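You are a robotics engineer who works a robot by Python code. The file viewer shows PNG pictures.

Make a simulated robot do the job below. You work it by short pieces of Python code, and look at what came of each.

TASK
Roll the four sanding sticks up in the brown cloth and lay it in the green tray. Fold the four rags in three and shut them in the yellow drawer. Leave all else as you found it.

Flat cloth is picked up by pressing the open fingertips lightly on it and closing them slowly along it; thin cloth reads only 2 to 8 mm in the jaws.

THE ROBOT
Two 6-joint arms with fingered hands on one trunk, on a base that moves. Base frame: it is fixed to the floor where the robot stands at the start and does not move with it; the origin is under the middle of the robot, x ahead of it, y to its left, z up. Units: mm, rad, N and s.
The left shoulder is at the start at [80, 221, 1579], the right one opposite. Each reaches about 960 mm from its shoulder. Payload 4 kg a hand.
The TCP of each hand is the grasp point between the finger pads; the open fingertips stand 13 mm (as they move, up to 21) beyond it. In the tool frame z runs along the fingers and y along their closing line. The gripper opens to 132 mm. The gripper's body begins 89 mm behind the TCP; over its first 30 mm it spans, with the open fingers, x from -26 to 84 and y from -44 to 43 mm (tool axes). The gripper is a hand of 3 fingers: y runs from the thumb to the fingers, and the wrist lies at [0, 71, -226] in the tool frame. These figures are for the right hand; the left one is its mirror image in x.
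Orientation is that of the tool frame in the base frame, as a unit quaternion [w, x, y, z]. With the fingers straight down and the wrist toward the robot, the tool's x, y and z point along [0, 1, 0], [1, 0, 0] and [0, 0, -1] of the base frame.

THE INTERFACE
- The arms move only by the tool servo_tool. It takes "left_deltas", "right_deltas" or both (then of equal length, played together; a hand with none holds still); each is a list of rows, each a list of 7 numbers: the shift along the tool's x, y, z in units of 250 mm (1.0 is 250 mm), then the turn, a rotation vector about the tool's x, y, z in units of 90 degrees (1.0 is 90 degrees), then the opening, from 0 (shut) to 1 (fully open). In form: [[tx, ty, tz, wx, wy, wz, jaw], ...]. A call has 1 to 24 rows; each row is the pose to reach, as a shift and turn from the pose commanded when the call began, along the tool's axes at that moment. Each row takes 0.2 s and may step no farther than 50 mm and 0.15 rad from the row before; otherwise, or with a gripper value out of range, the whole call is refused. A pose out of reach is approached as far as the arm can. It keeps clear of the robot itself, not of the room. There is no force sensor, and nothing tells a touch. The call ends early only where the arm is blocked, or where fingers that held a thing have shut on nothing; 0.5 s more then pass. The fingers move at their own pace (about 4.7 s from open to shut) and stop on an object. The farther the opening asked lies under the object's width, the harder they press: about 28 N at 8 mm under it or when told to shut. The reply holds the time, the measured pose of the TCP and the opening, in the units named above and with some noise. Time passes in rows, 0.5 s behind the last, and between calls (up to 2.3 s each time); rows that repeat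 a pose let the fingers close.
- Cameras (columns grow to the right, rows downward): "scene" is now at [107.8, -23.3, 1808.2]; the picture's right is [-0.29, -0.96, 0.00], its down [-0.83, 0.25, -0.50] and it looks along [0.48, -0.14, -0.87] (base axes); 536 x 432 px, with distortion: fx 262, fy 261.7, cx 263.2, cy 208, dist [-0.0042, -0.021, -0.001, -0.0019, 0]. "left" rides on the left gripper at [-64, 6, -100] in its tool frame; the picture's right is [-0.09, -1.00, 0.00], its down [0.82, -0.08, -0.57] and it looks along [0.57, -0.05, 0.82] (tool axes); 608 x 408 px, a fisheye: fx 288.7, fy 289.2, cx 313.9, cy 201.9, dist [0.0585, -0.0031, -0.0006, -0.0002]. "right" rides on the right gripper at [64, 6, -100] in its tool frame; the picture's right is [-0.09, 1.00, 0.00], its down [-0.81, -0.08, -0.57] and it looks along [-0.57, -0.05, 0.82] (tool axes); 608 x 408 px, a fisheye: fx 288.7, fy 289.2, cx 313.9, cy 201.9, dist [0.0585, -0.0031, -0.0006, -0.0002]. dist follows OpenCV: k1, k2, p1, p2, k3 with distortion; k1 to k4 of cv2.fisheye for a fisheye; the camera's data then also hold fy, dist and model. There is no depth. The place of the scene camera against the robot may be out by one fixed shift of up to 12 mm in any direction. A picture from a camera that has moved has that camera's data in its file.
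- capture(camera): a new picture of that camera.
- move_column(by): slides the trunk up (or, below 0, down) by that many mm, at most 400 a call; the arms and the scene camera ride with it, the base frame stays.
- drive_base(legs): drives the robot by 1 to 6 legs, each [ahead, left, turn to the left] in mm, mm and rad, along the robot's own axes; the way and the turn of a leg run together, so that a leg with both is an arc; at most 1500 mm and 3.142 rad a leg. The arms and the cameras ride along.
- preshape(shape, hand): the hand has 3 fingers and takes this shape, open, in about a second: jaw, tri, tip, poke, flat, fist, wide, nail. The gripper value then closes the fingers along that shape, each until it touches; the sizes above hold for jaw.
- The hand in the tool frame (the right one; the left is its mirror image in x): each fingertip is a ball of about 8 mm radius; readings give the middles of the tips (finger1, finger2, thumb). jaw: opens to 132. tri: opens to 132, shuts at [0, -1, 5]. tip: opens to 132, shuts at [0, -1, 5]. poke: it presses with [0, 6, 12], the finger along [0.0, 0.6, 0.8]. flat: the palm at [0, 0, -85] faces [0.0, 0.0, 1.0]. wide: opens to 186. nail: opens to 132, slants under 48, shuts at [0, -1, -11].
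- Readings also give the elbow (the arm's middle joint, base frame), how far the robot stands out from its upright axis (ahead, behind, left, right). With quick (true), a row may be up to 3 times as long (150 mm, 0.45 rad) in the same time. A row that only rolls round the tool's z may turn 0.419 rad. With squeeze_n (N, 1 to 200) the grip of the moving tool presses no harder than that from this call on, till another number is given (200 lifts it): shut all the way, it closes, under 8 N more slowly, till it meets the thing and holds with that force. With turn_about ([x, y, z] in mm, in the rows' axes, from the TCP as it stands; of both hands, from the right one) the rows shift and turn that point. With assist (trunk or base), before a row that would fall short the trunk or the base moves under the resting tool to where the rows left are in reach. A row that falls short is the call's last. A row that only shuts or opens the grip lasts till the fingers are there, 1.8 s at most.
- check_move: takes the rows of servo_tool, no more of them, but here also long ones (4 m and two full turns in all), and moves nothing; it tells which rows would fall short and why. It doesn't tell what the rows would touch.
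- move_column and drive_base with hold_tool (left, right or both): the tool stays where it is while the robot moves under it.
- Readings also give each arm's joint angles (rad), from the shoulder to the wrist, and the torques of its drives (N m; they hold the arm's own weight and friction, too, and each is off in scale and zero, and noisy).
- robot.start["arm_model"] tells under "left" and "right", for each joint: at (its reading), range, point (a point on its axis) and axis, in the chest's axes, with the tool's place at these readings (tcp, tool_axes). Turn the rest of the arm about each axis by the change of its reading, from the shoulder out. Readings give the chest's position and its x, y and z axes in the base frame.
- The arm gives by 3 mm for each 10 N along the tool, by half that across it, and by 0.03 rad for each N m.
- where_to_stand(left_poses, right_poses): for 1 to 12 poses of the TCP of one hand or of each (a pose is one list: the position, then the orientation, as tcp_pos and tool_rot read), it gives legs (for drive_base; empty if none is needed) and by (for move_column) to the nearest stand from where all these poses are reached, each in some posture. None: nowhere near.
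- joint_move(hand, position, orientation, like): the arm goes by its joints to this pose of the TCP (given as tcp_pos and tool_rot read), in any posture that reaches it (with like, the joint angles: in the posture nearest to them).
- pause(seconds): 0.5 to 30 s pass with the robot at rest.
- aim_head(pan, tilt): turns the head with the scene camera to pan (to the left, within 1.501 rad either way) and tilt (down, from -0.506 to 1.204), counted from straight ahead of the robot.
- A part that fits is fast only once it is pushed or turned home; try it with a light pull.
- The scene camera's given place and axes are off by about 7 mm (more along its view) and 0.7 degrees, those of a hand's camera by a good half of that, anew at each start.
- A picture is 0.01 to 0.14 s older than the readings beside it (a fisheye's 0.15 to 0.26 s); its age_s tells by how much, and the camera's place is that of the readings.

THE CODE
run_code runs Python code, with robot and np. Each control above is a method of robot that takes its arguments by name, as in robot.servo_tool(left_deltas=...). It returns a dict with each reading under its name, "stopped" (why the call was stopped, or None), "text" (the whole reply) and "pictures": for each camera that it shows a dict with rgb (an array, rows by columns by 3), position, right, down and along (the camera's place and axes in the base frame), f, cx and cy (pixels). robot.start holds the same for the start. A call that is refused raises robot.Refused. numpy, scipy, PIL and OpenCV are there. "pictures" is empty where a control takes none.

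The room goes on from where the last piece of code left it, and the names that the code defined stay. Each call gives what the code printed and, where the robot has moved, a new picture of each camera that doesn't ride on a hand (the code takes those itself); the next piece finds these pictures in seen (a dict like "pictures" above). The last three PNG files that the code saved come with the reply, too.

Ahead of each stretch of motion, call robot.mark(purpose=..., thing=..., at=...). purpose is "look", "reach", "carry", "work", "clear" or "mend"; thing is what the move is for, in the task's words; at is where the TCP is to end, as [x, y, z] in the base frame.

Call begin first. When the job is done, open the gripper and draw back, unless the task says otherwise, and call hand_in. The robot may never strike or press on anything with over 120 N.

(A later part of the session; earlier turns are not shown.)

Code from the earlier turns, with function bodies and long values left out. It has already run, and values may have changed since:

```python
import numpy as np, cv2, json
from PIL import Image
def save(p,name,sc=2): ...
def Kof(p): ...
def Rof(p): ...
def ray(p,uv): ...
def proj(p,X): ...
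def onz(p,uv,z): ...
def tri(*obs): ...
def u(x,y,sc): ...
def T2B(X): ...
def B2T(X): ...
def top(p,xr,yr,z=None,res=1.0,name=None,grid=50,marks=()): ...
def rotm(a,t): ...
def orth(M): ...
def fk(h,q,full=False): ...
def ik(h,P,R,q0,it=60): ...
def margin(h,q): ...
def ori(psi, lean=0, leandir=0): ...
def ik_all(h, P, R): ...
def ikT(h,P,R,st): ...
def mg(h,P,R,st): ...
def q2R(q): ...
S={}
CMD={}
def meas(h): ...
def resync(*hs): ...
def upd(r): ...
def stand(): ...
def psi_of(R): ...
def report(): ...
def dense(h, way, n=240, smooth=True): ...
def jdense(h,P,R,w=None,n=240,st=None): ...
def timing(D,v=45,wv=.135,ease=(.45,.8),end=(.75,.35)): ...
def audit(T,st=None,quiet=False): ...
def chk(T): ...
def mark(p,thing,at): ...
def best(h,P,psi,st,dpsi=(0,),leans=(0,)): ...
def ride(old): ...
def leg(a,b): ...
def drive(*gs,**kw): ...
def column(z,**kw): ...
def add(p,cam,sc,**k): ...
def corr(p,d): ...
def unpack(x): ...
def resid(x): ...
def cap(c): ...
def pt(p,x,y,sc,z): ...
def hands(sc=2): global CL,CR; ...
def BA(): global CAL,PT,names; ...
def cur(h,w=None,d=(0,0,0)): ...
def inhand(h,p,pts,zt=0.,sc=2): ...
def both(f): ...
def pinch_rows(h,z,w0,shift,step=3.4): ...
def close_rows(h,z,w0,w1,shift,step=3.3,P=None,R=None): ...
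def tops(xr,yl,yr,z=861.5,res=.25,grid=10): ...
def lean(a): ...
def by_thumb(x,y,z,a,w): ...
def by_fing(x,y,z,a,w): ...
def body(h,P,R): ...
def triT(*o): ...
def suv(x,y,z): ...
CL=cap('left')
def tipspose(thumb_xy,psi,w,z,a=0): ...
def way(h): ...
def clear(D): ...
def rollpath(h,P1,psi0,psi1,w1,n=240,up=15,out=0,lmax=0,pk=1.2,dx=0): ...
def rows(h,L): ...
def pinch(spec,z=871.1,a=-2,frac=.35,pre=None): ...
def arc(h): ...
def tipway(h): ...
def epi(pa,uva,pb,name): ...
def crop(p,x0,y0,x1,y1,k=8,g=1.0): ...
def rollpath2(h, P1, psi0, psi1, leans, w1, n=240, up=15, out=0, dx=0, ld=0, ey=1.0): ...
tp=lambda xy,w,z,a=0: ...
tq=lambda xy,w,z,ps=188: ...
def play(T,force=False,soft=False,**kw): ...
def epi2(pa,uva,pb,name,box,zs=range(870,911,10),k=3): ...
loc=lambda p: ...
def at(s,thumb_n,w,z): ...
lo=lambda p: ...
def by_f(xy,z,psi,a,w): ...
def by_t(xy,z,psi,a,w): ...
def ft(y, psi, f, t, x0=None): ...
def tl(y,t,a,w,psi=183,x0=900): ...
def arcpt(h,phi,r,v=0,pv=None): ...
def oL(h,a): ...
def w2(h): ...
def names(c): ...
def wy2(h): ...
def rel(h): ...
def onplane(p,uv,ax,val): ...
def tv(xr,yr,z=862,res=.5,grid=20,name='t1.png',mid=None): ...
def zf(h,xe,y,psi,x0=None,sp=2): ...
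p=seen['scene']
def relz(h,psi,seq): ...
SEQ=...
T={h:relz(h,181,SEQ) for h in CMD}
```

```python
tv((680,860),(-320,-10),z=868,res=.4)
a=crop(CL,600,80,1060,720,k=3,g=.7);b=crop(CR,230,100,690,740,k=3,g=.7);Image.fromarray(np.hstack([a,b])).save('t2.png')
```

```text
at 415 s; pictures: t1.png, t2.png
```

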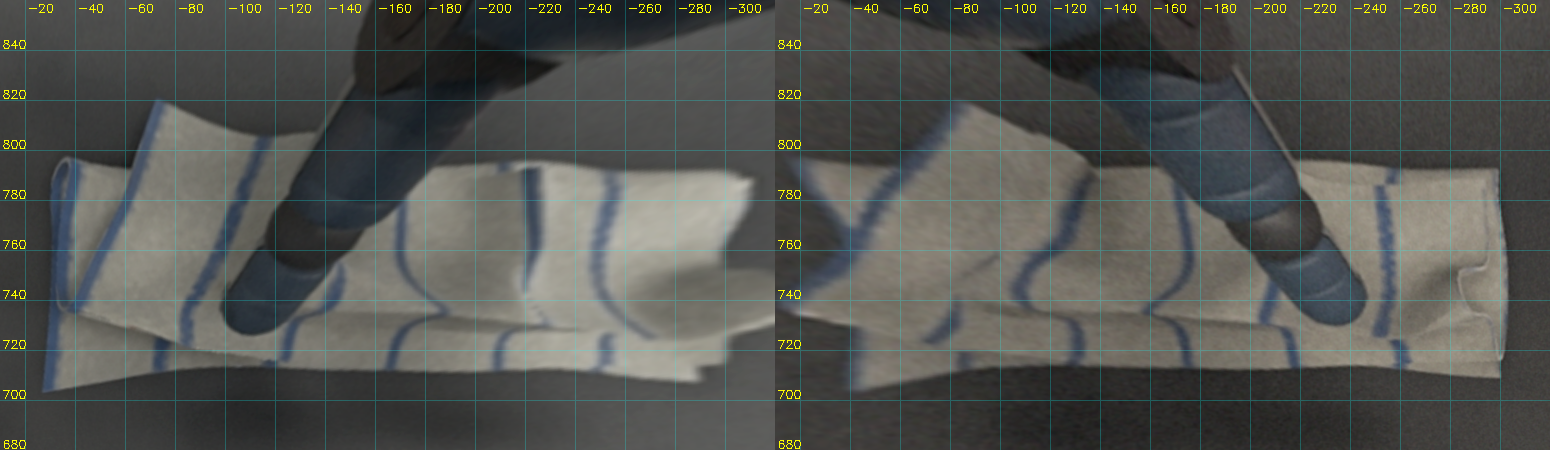

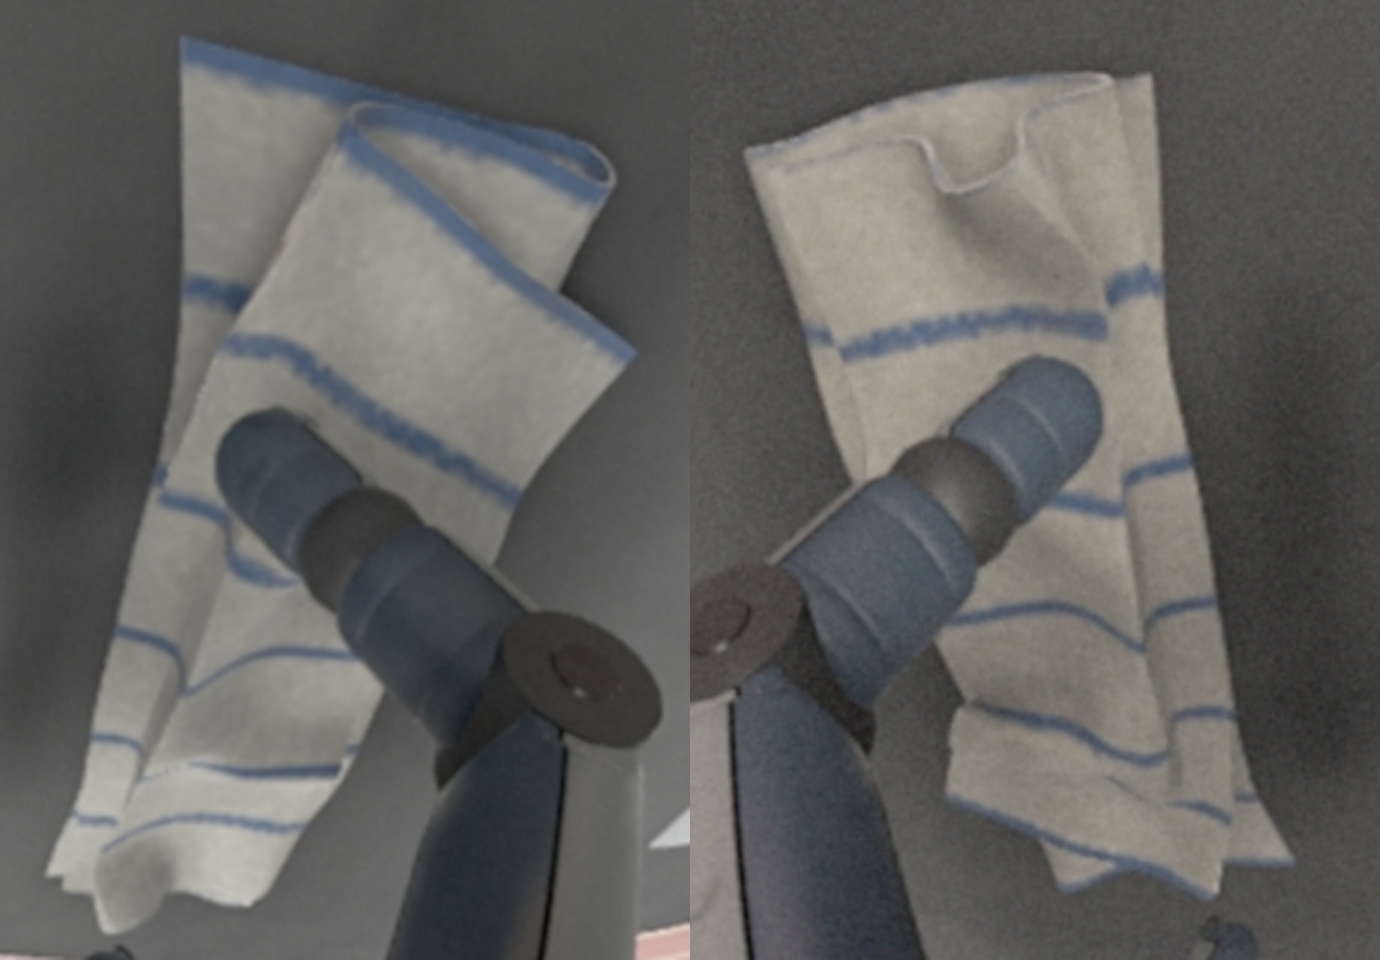

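```python
print('grey',pt(cap('scene'),191,146,1,862))
for st in [(460,-122,-.066,1400),(490,-124,-.066,1400),(510,-126,-.066,1400)]:
    print(st,[[round(float(mg(h,(x+s*6,y+s*90,z),ori(176.2,a,-3.8),st)),2) for h,s in(('left',1),('right',-1))] for x,y,z,a in((1165,-169,945,0),(1165,-169,872,-2),(1080,-163,935,8),(1000,-158,882,25),(950,-155,920,0))])
```

```text
grey [993.22 -23.16 862.  ]
(460, -122, -0.066, 1400) [[0.1, 0.1], [0.13, 0.12], [0.15, 0.14], [0.46, 0.45], [0.19, 0.19]]
(490, -124, -0.066, 1400) [[0.1, 0.1], [0.13, 0.13], [0.16, 0.16], [0.51, 0.51], [0.22, 0.21]]
(510, -126, -0.066, 1400) [[0.1, 0.1], [0.13, 0.13], [0.17, 0.17], [0.55, 0.55], [0.24, 0.24]]
at 415 s; pictures: none, as the robot has not moved
```

```python
def relpose(st,x,y,z,dpsi=0,a=0):
    c,s=np.cos(st[2]),np.sin(st[2]);psi=180+np.degrees(st[2])+dpsi
    return np.array([st[0]+c*x-s*y,st[1]+s*x+c*y,z]),ori(psi,a,psi+180)
SG={'left':1,'right':-1}
st=stand()
T=timing({h:dense(h,[(*relpose(st,470,SG[h]*90,942),44),(*relpose(st,695,SG[h]*90,945),34)]) for h in SG},v=46);audit(T)
mark('reach','grey rag',(1171,-80,872))
play(T);drive((472,-120,-.072,1400));hands()
```

```text
left 9 rows; margin 0.10 at 8 [-0.24  0.54  1.34 -0.16 -1.21 -2.9 ] max joint step 0.16 elbow min 1.34
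right 9 rows; margin 0.10 at 8 [-0.23  0.54  1.35 -0.16 -1.21 -2.9 ] max joint step 0.16 elbow min 1.35
left: P [1164.   -79.8  945.4] psi 176 z [ 0. -0. -1.] w 35.4 | err [0. 0. 0.] rot [0. 0. 0.] q [-0.24  0.53  1.38 -0.16 -1.22 -2.9 ] tq [ 0.5  19.39  7.21 -0.04  0.66  0.  ]
right: P [1150.5 -259.8  944.7] psi 176 z [ 0.  0. -1.] w 35.4 | err [0. 0. 0.] rot [0. 0. 0.] q [-0.23  0.53  1.38 -0.16 -1.22 -2.9 ] tq [ 0.45 21.06  9.99 -0.06  0.5   0.05]
t 419.5 stand [ 466.67 -119.29   -0.07 1400.1 ] stopped None
at 420 s; pictures: scene, l.png, r.png
```

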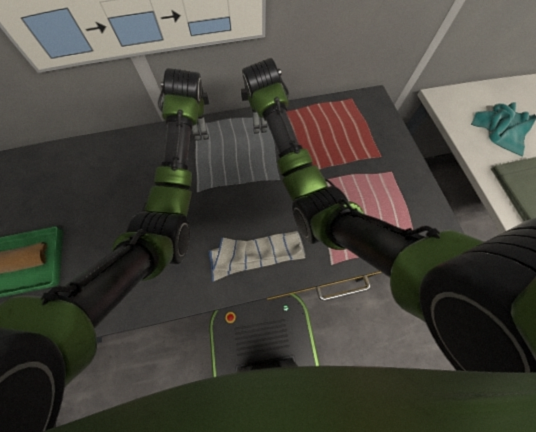

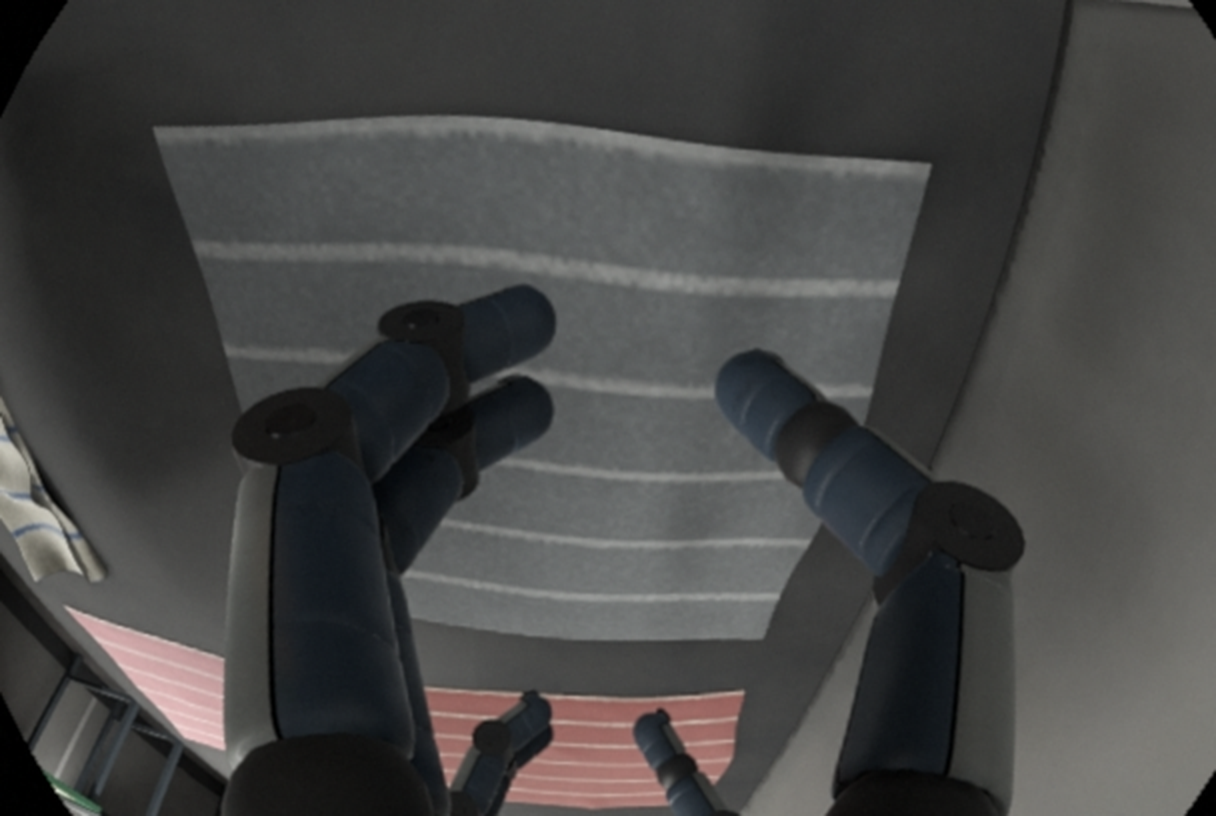

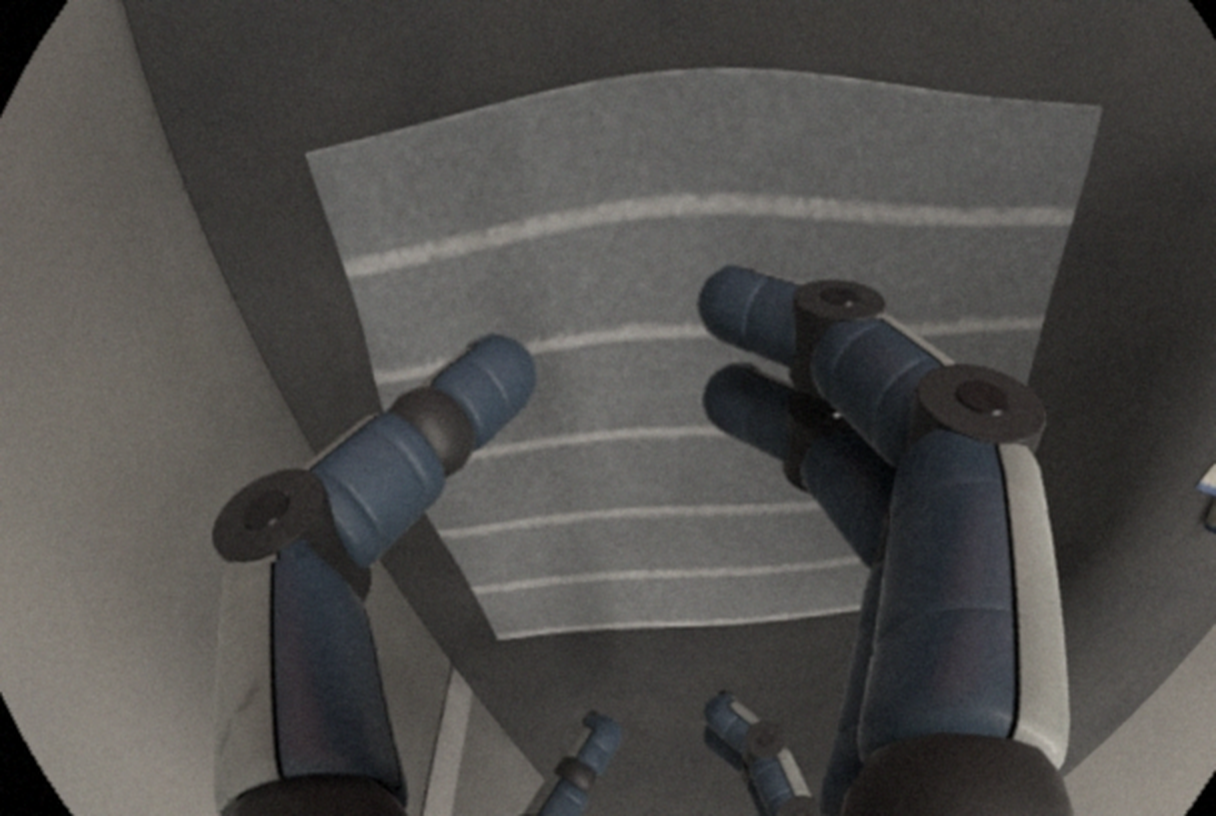

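```python
print('L corners',pt(CL,153,127,2,863),pt(CL,932,164,2,863),'stripe',pt(CL,195,247,2,863),pt(CL,897,289,2,863))
print('R corners',pt(CR,1101,107,2,863),pt(CR,306,153,2,863),'stripe',pt(CR,1073,217,2,863),pt(CR,347,271,2,863))
print('mid edge',pt(CL,650,135,2,863),pt(CR,560,89,2,863),'stripe',pt(CL,650,278,2,863),pt(CR,560,221,2,863))
p=seen['scene'];top(p,(600,900),(-700,0),z=868,res=.6,name='t2.png',grid=50)
```

```text
L corners [989.66 -22.51 863.  ] [1264.24  -42.76  863.  ] stripe [995.37 -70.92 863.  ] [1261.46  -89.86  863.  ]
R corners [ 975.78 -293.22  863.  ] [1248.14 -312.22  863.  ] stripe [ 982.82 -251.74  863.  ] [1249.15 -268.34  863.  ]
mid edge [1168.7   -41.13  863.  ] [1161.03 -310.65  863.  ] stripe [1170.24  -89.76  863.  ] [1169.76 -269.65  863.  ]
at 420 s; pictures: t2.png
```

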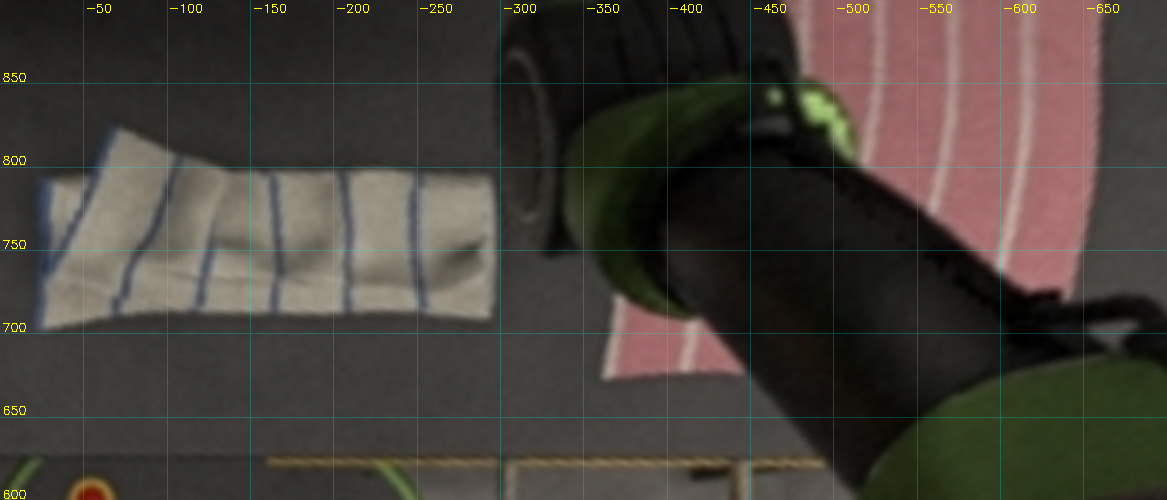

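```python
T=pinch({'left':((1198.5,-87.7),176.1,35),'right':((1186.3,-267.7),176.1,35)},z=871.6,a=-2.5,frac=0.0);audit(T)
mark('reach','grey rag',T['left'][-1][0])
play(T,soft=True,squeeze_n=25);report();hands();print(S['left_fingertips'],S['right_fingertips'])
```

```text
left 17 rows; margin 0.11 at 0 [-0.24  0.54  1.31 -0.17 -1.18 -2.89] max joint step 0.08 elbow min 1.08
right 17 rows; margin 0.10 at 0 [-0.23  0.53  1.32 -0.15 -1.18 -2.9 ] max joint step 0.08 elbow min 1.09
left: P [1173.   -86.3  872.8] psi 176 z [-0.04  0.01 -1.  ] w 10.1 | err [ 0.4 -0.4  1.2] rot [ 3. -2. -2.] q [-0.24  0.57  1.1  -0.17 -1.04 -2.86] tq [ 1.05 17.58  6.17 -0.26  0.43 -0.09]
right: P [1160.9 -265.5  872.4] psi 176 z [-0.04  0.   -1.  ] w 9.9 | err [0.5 0.4 0.8] rot [ 1. -3. -2.] q [-0.22  0.56  1.12 -0.15 -1.03 -2.89] tq [ 1.41 19.85  8.37 -0.51  0.37 -0.21]
t 424.4 stand [ 466.59 -119.17   -0.07 1400.1 ] stopped None
[[-12.2, 8.9, 2.9], [12.2, 7.6, 3.4], [0.0, -6.6, 0.9]] [[12.1, 7.4, 2.1], [-11.7, 8.3, 2.8], [-0.4, -7.4, 0.8]]
at 424 s; pictures: scene, l.png, r.png
```

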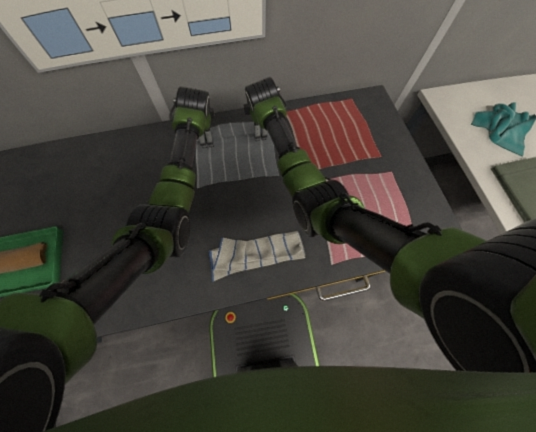

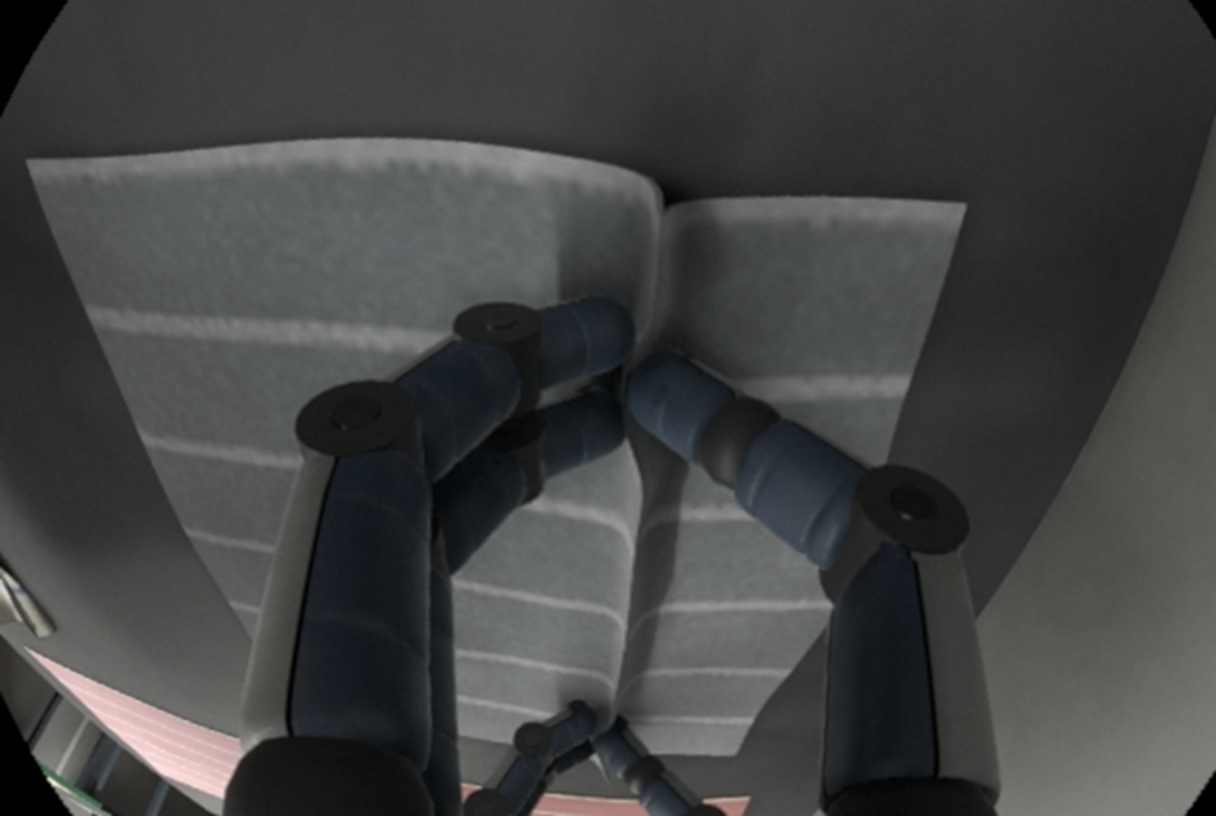

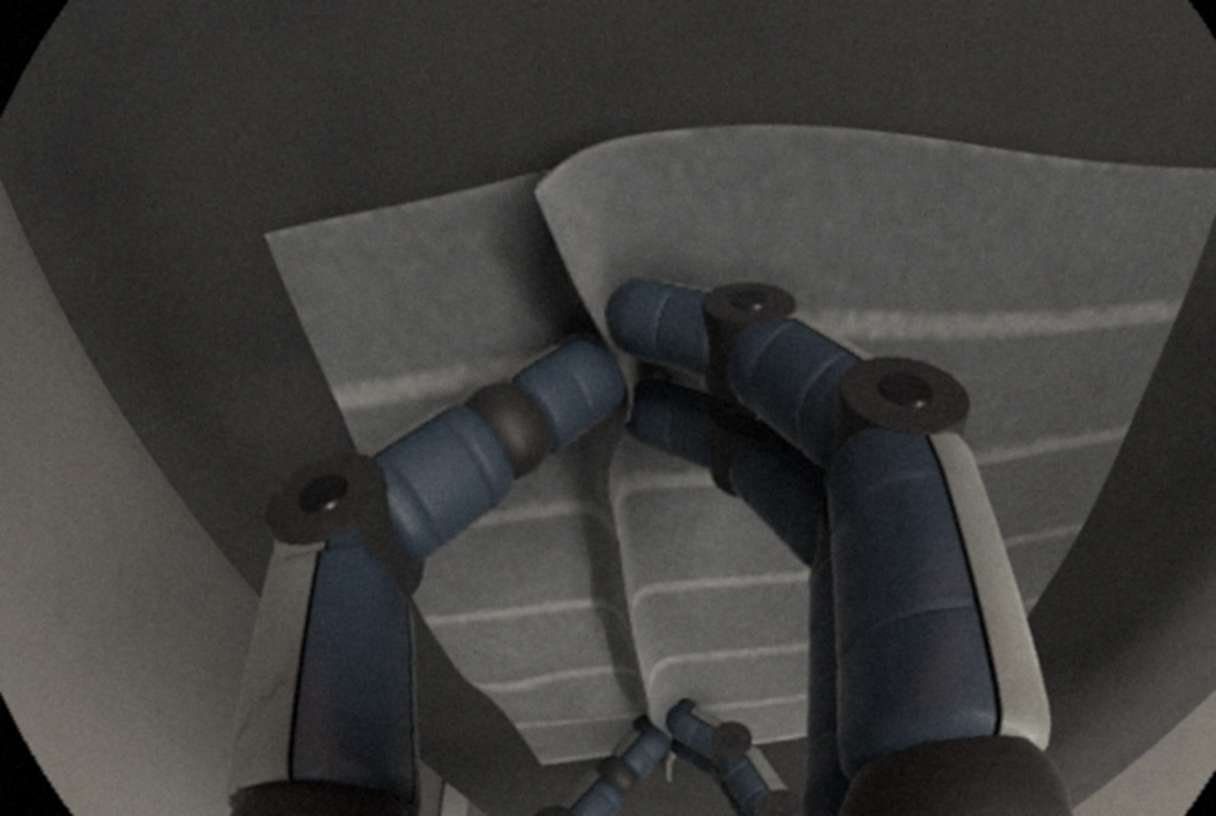

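```python
print('L corners',pt(CL,26,159,2,863),pt(CL,966,203,2,863),'stripe',pt(CL,90,317,2,863),pt(CL,908,385,2,863))
print('R corners',pt(CR,265,235,2,863),'stripe',pt(CR,1177,310,2,863),pt(CR,338,398,2,863))
print('crest ends',triT((CL,u(663,208,2)),(CR,u(668,778,2))),triT((CL,u(607,778,2)),(CR,u(536,193,2))))
```

```text
L corners [1005.56  -24.05  863.  ] [1240.65  -43.87  863.  ] stripe [1011.22  -73.63  863.  ] [1238.74  -89.4   863.  ]
R corners [1228.97 -308.44  863.  ] stripe [1000.37 -253.22  863.  ] [1229.39 -266.34  863.  ]
crest ends (array([1176.89,  -46.67,  877.63]), array([0.3, 0.3])) (array([1166.39, -305.81,  877.93]), array([1.6, 1.6]))
at 424 s; pictures: none, as the robot has not moved
```

```python
def zarc(h,near,psi,off=8,sp=2,ze=884,ae=25):
    P0=CMD[h][0];d=np.array([np.cos(np.radians(psi)),np.sin(np.radians(psi)),0]);lat=np.array([d[1],-d[0],0])*SG[h]
    Lr=(np.r_[near,0]-P0)@d-off;L=[]
    for f,z,a,s in((.02,884,-2,.1),(.09,905,0,.3),(.26,928,4,.6),(.5,937,10,.8),(.74,928,16,1),(.93,905,22,1),(1,ze,ae,1)):
        P=P0+d*Lr*f+lat*sp*s;P[2]=z;L.append((P,ori(psi,a,psi+180),0))
    return L
W={'left':zarc('left',(1011.2,-73.6),176.1),'right':zarc('right',(1000.4,-253.2),176.1)}
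T=timing({h:dense(h,W[h]) for h in W},v=lambda s:12+10*np.minimum(1,s*5),wv=.1,ease=(.5,.8));audit(T)
mark('work','grey rag',W['left'][-1][0])
play(T,soft=True,squeeze_n=25);report();hands()
```

```text
left 12 rows; margin 0.14 at 2 [-0.25  0.51  1.28 -0.18 -1.12 -2.87] max joint step 0.13 elbow min 1.11
right 12 rows; margin 0.10 at 2 [-0.22  0.5   1.3  -0.15 -1.12 -2.9 ] max joint step 0.13 elbow min 1.12
left: P [1018.6  -74.3  885.3] psi 176 z [ 0.42 -0.03 -0.91] w 9.9 | err [-0.6 -0.8  1.3] rot [-1. -2. -2.] q [-0.41 -0.11  1.9  -0.56 -0.77 -2.54] tq [ 1.9   6.1   7.26 -1.12  0.31 -0.34]
right: P [1008.4 -256.7  884.7] psi 176 z [ 0.42 -0.03 -0.91] w 7.5 | err [0.3 0.9 0.7] rot [2. 0. 1.] q [-0.37 -0.12  1.91 -0.5  -0.74 -2.6 ] tq [ 2.76  7.2  10.04 -1.58  0.29 -0.42]
t 427.3 stand [ 464.88 -119.03   -0.07 1400.1 ] stopped None
at 427 s; pictures: scene, l.png, r.png
```

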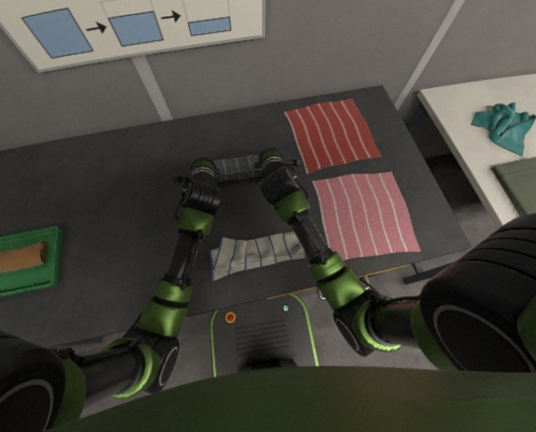

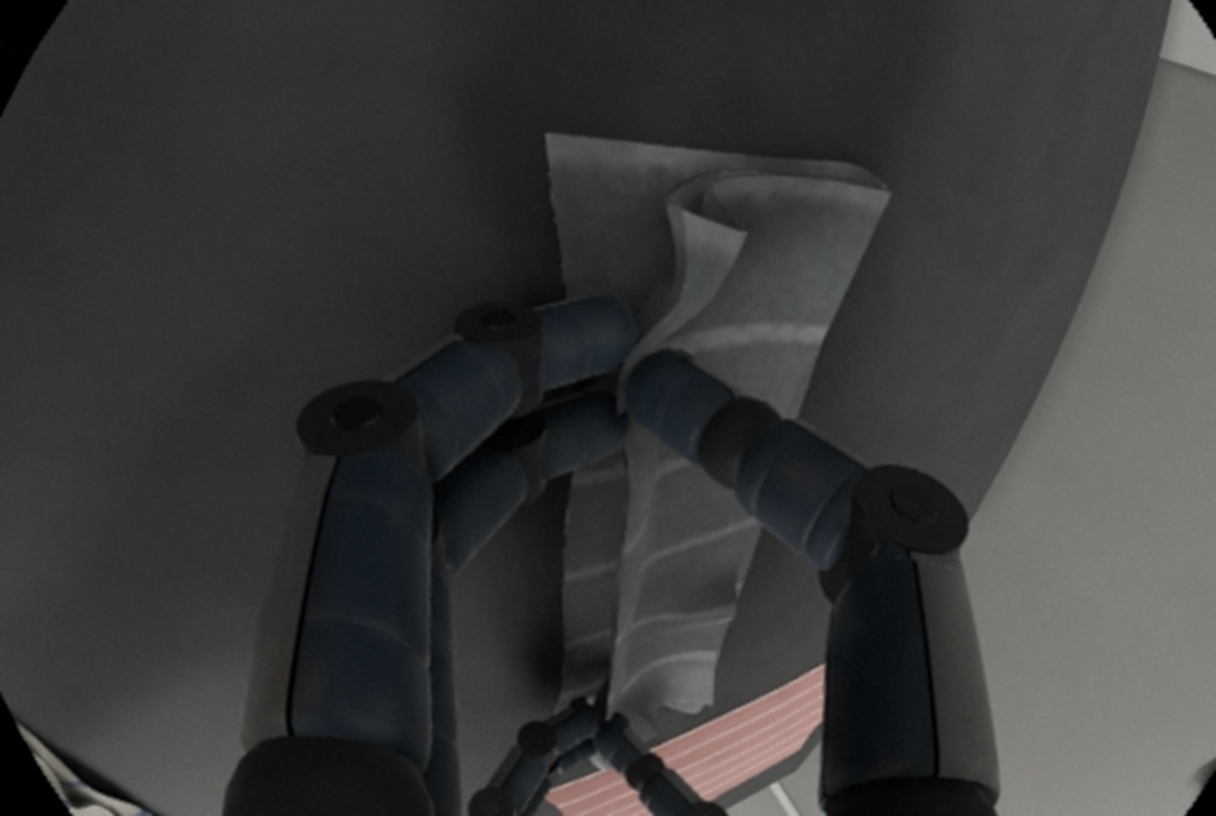

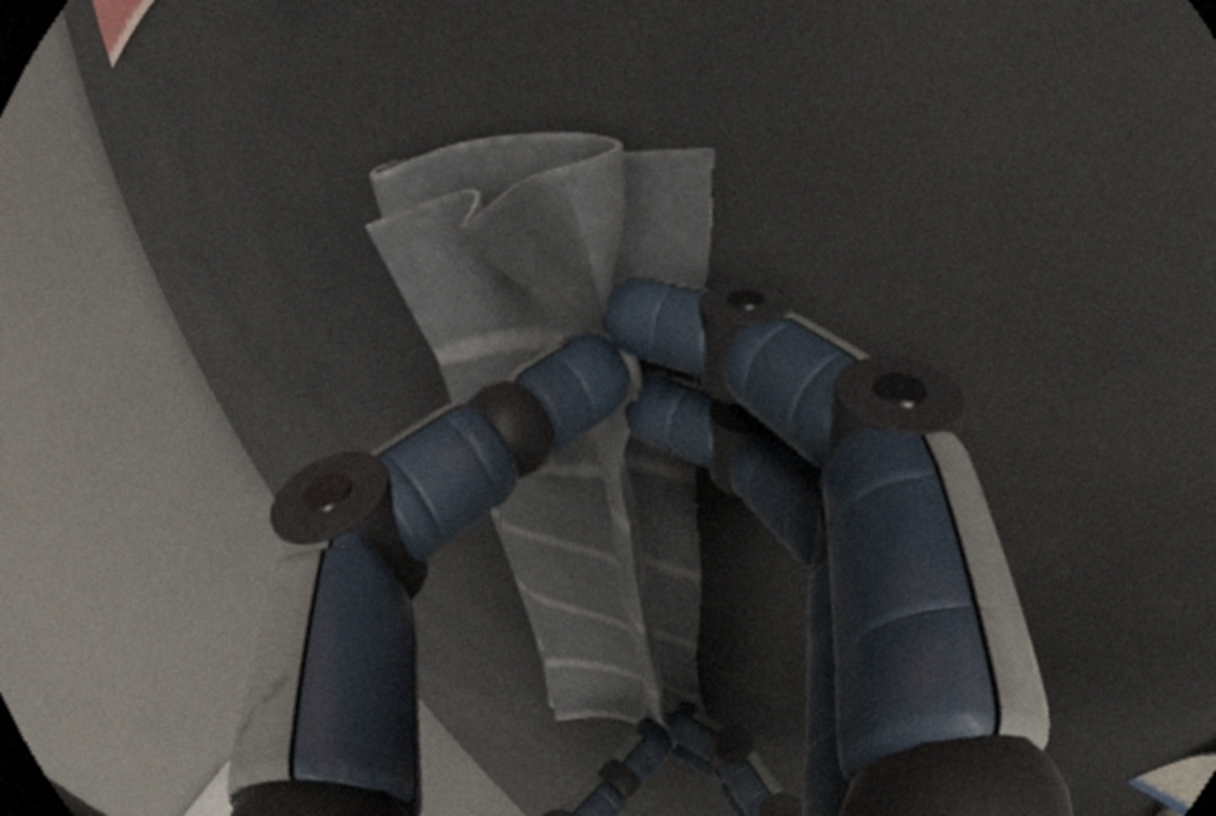

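```python
tv((960,1140),(-330,0),z=866)
a=crop(CL,520,110,920,740,k=3,g=.6);b=crop(CR,340,110,740,740,k=3,g=.6);Image.fromarray(np.hstack([a,b])).save('t2.png')
print(pt(CL,546,134,2,863),pt(CL,567,576,2,863),pt(CR,713,149,2,863),pt(CR,699,575,2,863))
```

```text
[1007.88  -25.55  863.  ] [1006.6  -163.25  863.  ] [ 991.65 -296.15  863.  ] [1006.53 -168.42  863.  ]
at 427 s; pictures: t1.png, t2.png
```

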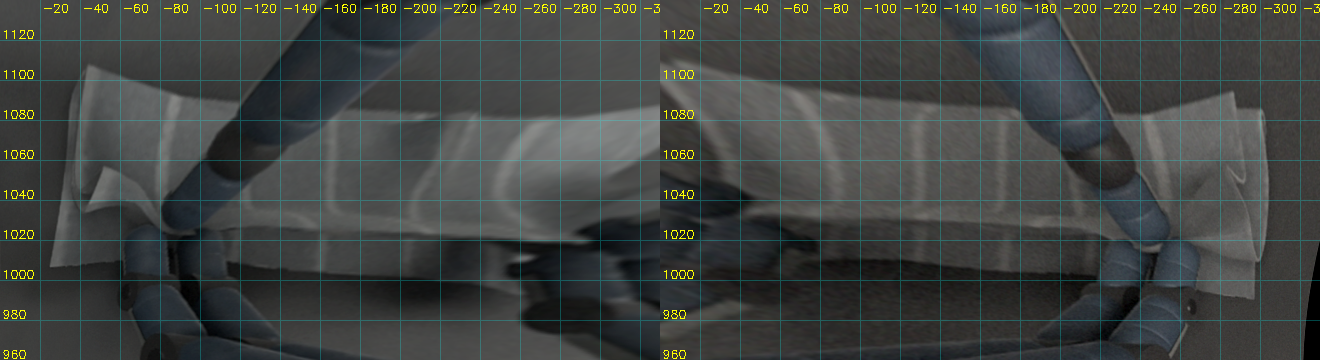

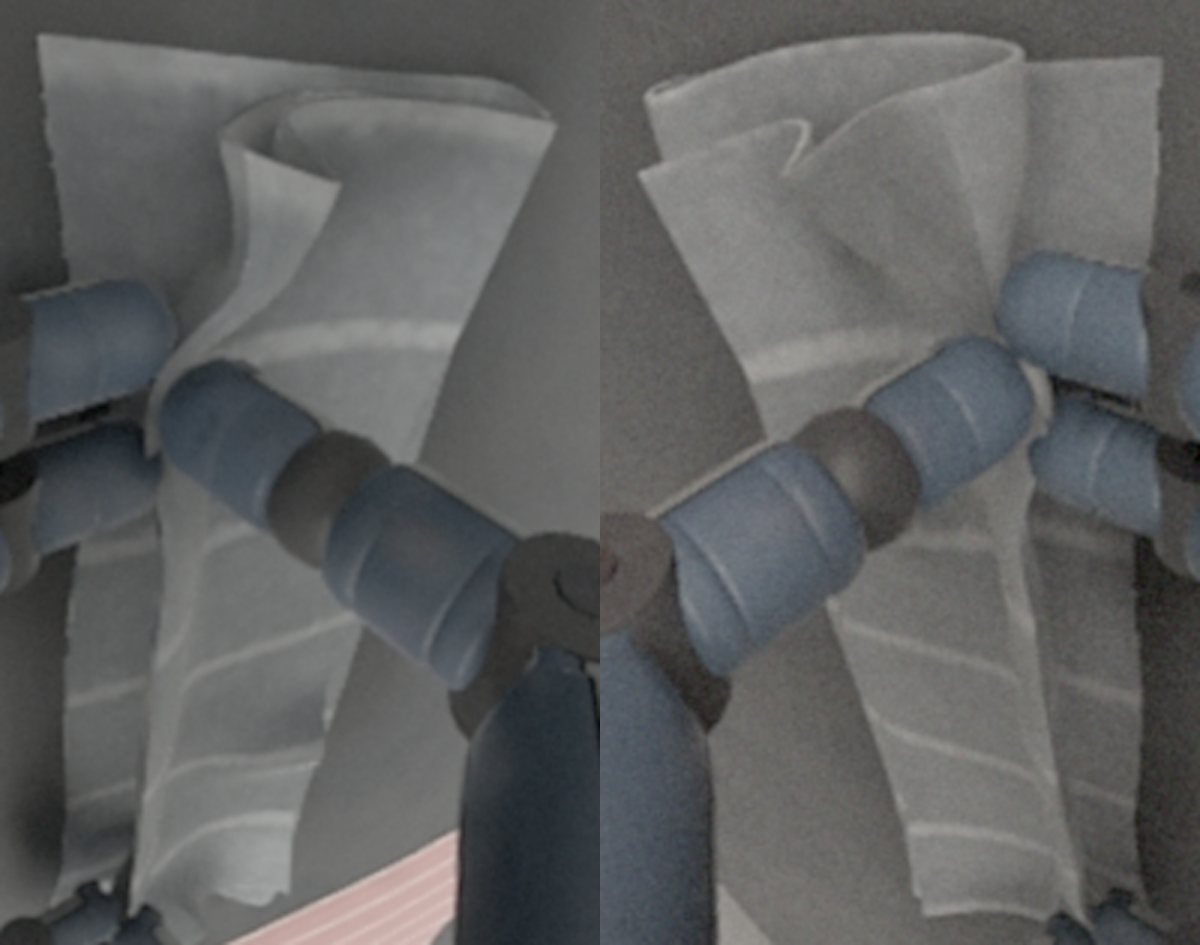

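```python
def relz(h,psi,seq,out=.0):
    P0,R0,_=CMD[h];t0=P0+R0@np.array([0,-8.5,4]);d=np.array([np.cos(np.radians(psi)),np.sin(np.radians(psi)),0]);lat=np.array([d[1],-d[0],0])*SG[h]
    return [by_t((t0+d*dx+lat*out*min(dx,28))[:2],z,psi,a,w) for dx,z,a,w in seq]
SEQ=((2,883,22,13),(5,882,18,18),(10,881.5,14,23),(16,881.5,11,28),(22,882,8,33),(28,884,6,35),(32,892,4,35),(32,907,2,35),(22,922,0,35))
T={h:relz(h,176.1,SEQ,.35) for h in CMD};audit(T)
mark('clear','grey rag',T['left'][-1][0])
play(T,soft=True);report();hands();tv((960,1140),(-330,0),z=868)
```

```text
left 9 rows; margin 0.17 at 8 [-0.34  0.07  1.97 -0.22 -1.38 -2.83] max joint step 0.08 elbow min 1.89
right 9 rows; margin 0.13 at 8 [-0.3   0.06  1.98 -0.19 -1.37 -2.87] max joint step 0.09 elbow min 1.91
left: P [981.9 -63.2 926. ] psi 176 z [ 0.  0. -1.] w 33.5 | err [ 0.7 -0.   0. ] rot [ 0.  0. -2.] q [-0.34  0.06  1.99 -0.22 -1.38 -2.83] tq [ 0.1  10.37  7.44 -0.06  0.49  0.03]
right: P [ 969.8 -262.7  925.7] psi 176 z [ 0.  0. -1.] w 35.1 | err [ 0.7 -0.1 -0.3] rot [ 1. -4.  2.] q [-0.3   0.05  2.   -0.19 -1.37 -2.87] tq [-0.06 11.31  9.69 -0.16  0.41 -0.06]
t 429.7 stand [ 465.88 -119.13   -0.07 1400.1 ] stopped None
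at 430 s; pictures: scene, l.png, r.png, t1.png
```

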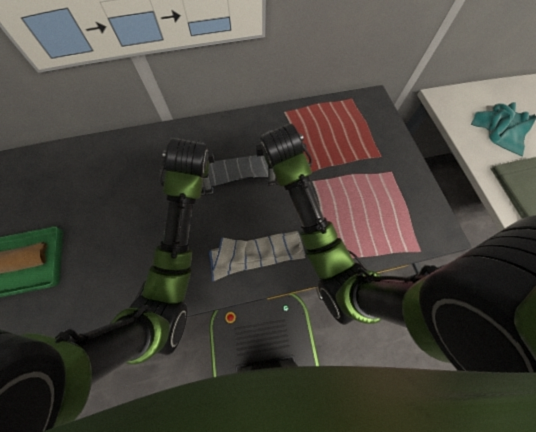

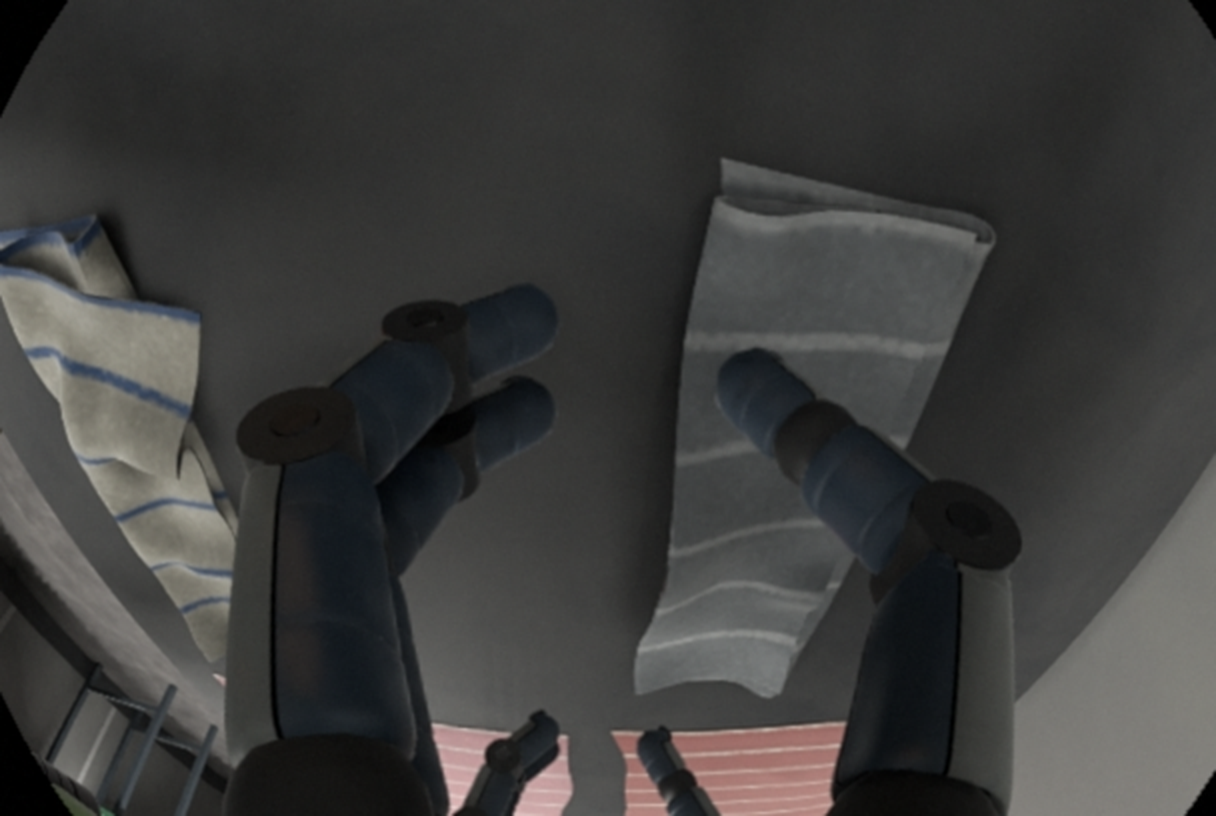

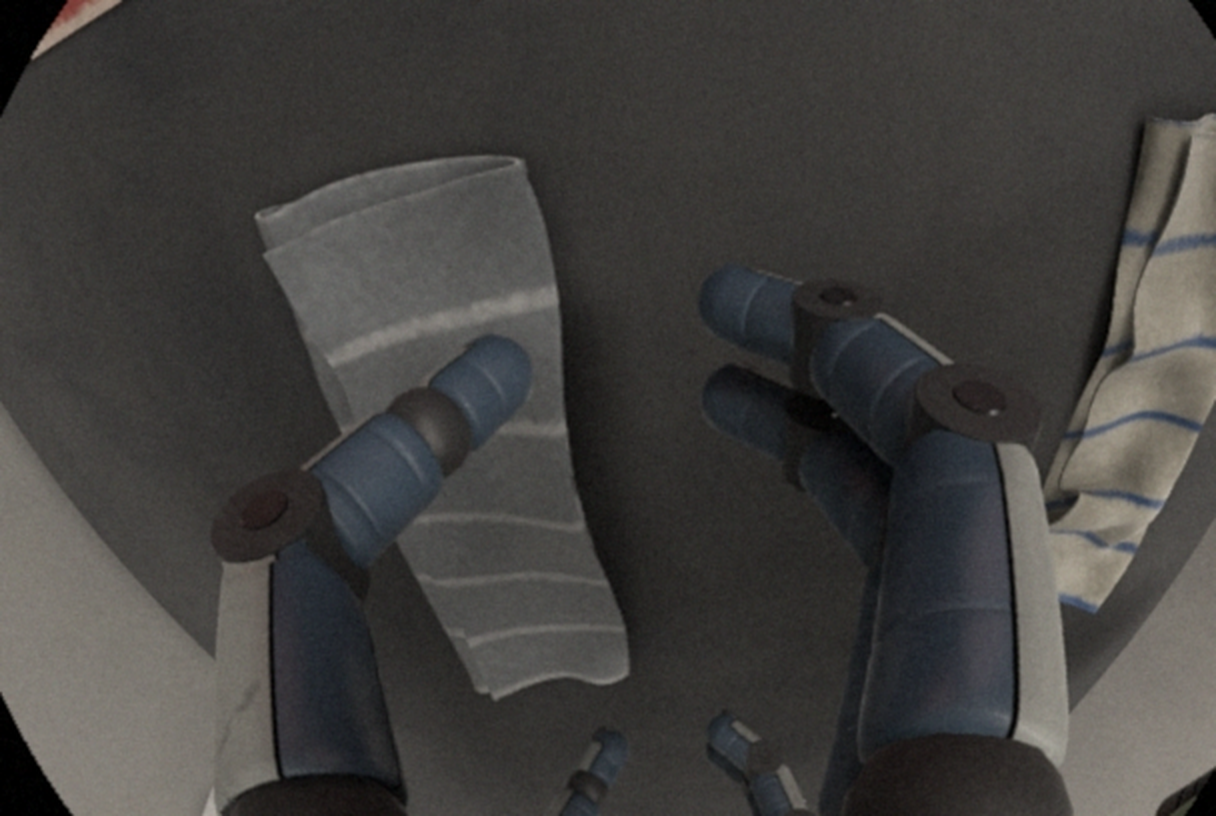

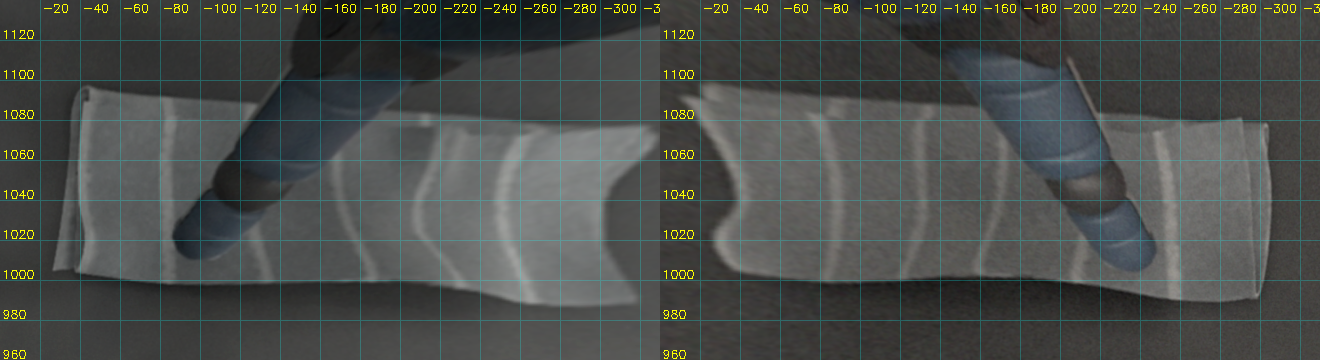

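```python
def camat(p,st_now,st_then):
    q=dict(p);dR=rotm([0,0,1],st_then[2]-st_now[2]);c0=np.array([st_now[0],st_now[1],st_now[3]]);c1=np.array([st_then[0],st_then[1],st_then[3]])
    q['position']=T2B(c1+dR@(B2T(p['position'])-c0))
    for k in('right','down','along'): q[k]=T2B(dR@B2T(p[k]))
    return q
p=cap('scene');st=stand()
q1=camat(p,st,(207,223.4,0,1400));q2=camat(p,st,(297.3,-170,.01,1400))
print('main leg foot',pt(q1,400,237,1,0),'left leg foot',pt(q1,165,272,1,0),'side table leg',pt(q1,445,241,1,0),pt(q2,392,265,1,0))
for z in(0,200,400,600): print(z,pt(q1,425,221,1,z))
print('side table corner',pt(p,418,90,1,860),pt(p,496,229,1,860),'main corner',pt(p,469,249,1,861))
Image.fromarray(crop(p,560,380,1072,760,k=4,g=.55)).save('t1.png')
```

```text
main leg foot [ 665.43 -737.96    0.  ] left leg foot [679.1  751.08   0.  ] side table leg [  592.56 -1018.1      0.  ] [  600.78 -1014.85     0.  ]
0 [ 743.62 -942.94    0.  ]
200 [ 690.29 -799.77  200.  ]
400 [ 636.96 -656.6   400.  ]
600 [ 583.63 -513.43  600.  ]
side table corner [1242.09 -923.23  860.  ] [ 656.52 -898.2   860.  ] main corner [ 620.58 -779.01  861.  ]
at 430 s; pictures: t1.png
```

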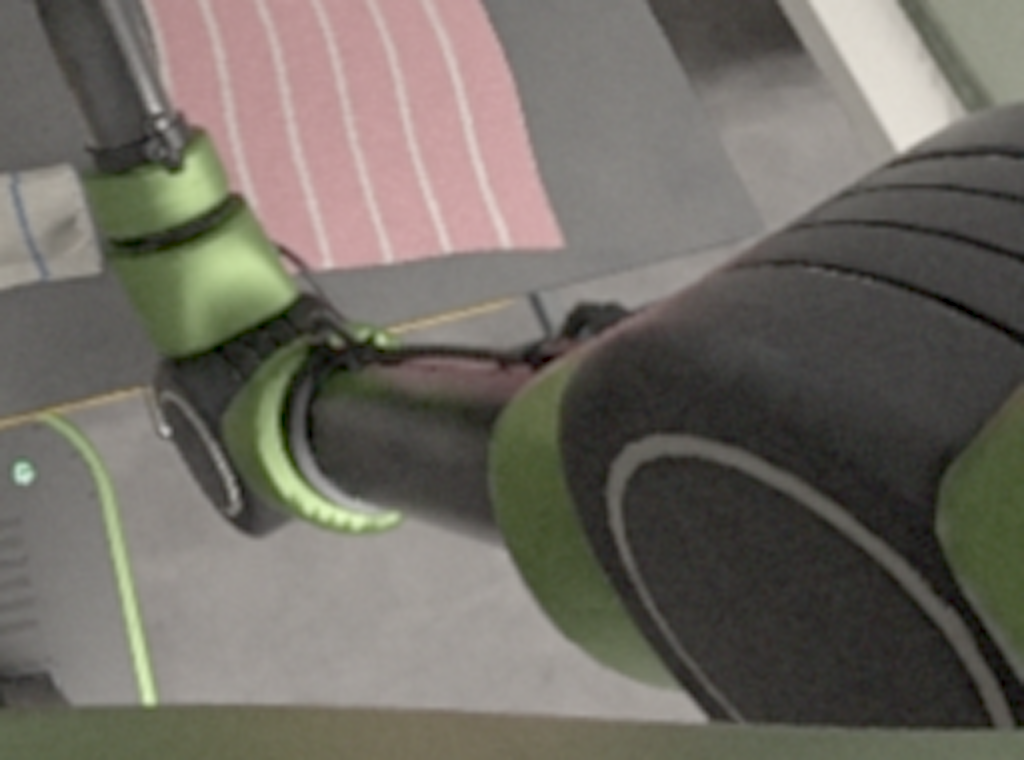

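```python
for st in [(375,-525,.02,1400),(375,-525,.02,1370),(375,-525,.02,1340),(375,-535,.02,1340),(375,-525,.02,1300)]:
    print(st,[[round(float(mg(h,(x-s*2,y+s*88,z),ori(181.3,a,1.3),st)),2) for h,s in(('left',1),('right',-1))] for x,y,z,a in((1162,-520,935,0),(1162,-520,871,-2.5),(1080,-522,937,10),(1005,-524,884,25),(960,-525,925,0))])
print('pink')
for st in [(300,-470,-.094,1340),(240,-465,-.094,1340),(200,-462,-.094,1340)]:
    print(st,[[round(float(mg(h,(x+s*8,y+s*88,z),ori(174.6,a,-5.4),st)),2) for h,s in(('left',1),('right',-1))] for x,y,z,a in((845,-522,935,0),(845,-522,871,-2.5),(760,-514,937,10),(690,-507,884,25),(645,-503,925,0))])
```

```text
(375, -525, 0.02, 1400) [[0.15, 0.09], [-1.0, -1.0], [0.17, 0.11], [0.41, 0.32], [0.17, 0.11]]
(375, -525, 0.02, 1370) [[0.13, 0.08], [-0.07, 0.03], [0.15, 0.09], [0.35, 0.27], [0.15, 0.1]]
(375, -525, 0.02, 1340) [[0.11, 0.06], [0.15, 0.09], [0.13, 0.08], [0.3, 0.23], [0.13, 0.08]]
(375, -535, 0.02, 1340) [[0.09, 0.08], [0.12, 0.11], [0.11, 0.1], [0.28, 0.25], [0.11, 0.1]]
(375, -525, 0.02, 1300) [[0.09, 0.05], [0.12, 0.07], [0.11, 0.06], [0.25, 0.18], [0.11, 0.06]]
pink
(300, -470, -0.094, 1340) [[0.12, 0.11], [0.15, 0.14], [0.21, 0.21], [0.22, 0.22], [0.08, 0.08]]
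(240, -465, -0.094, 1340) [[0.1, 0.09], [0.12, 0.12], [0.16, 0.16], [0.32, 0.32], [0.22, 0.22]]
(200, -462, -0.094, 1340) [[0.09, 0.09], [0.11, 0.11], [0.14, 0.14], [0.4, 0.4], [0.18, 0.18]]
at 430 s; pictures: none, as the robot has not moved
```

```python
mark('reach','red rag',(1160,-432,872))
drive((376,-535,.025,1400));column(1340,hold_tool='both')
W={h:[((1060,-520+SG[h]*92,940),ori(181.3),35),((1162-SG[h]*2,-520+SG[h]*89,935),ori(181.3),35)] for h in SG}
T=timing({h:dense(h,W[h]) for h in SG},v=46);audit(T);play(T);report();hands()
```

```text
left: P [ 887.9 -429.7  925.7] psi -178 z [-0. -0. -1.] w 33.5 | err [0. 0. 0.] rot [0. 0. 0.] q [-0.34  0.06  1.99 -0.22 -1.38 -2.83] tq [-0.15 10.34  7.5  -0.09  0.47  0.03]
right: P [ 896.8 -629.4  925.6] psi -178 z [ 0. -0. -1.] w 35.1 | err [0. 0. 0.] rot [0. 0. 0.] q [-0.3   0.06  2.   -0.19 -1.37 -2.87] tq [ 0.96 10.48  9.69 -0.18  0.41 -0.06]
t 432.5 stand [ 380.55 -538.44    0.03 1400.1 ] stopped None
left: P [ 887.5 -431.3  926.7] psi -178 z [ 0. -0. -1.] w 33.5 | err [0. 0. 0.] rot [0. 0. 0.] q [-0.34  0.13  2.09 -0.22 -1.55 -2.87] tq [ 0.66 11.    6.59  0.    0.51 -0.02]
right: P [ 896.5 -630.9  926.5] psi -178 z [ 0.  0. -1.] w 35.1 | err [0. 0. 0.] rot [0. 0. 0.] q [-0.3   0.13  2.1  -0.19 -1.54 -2.9 ] tq [-0.11 12.38  8.49 -0.14  0.4  -0.06]
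t 433.9 stand [ 380.45 -540.97    0.03 1341.8 ] stopped None
left 8 rows; margin 0.07 at 4 [-0.24  0.58  1.45 -0.15 -1.34 -2.93] max joint step 0.21 elbow min 0.93
right 8 rows; margin 0.08 at 5 [-0.21  0.69  1.25 -0.15 -1.25 -2.92] max joint step 0.21 elbow min 0.96
left: P [1160.  -431.   934.6] psi -178 z [-0.01  0.   -1.  ] w 33.5 | err [-0.   0.  -0.4] rot [0. 6. 4.] q [-0.21  0.84  0.97 -0.14 -1.13 -2.92] tq [ 0.2  23.47  7.28 -0.11  0.63  0.04]
right: P [1163.7 -609.   934.7] psi -178 z [ 0.  0. -1.] w 35.1 | err [-0.3  0.  -0.3] rot [ 3. -0.  5.] q [-0.2   0.82  1.   -0.14 -1.13 -2.92] tq [ 0.27 24.18 10.38 -0.26  0.46  0.01]
t 436.1 stand [ 382.53 -540.77    0.03 1341.9 ] stopped None
at 436 s; pictures: scene, l.png, r.png
```

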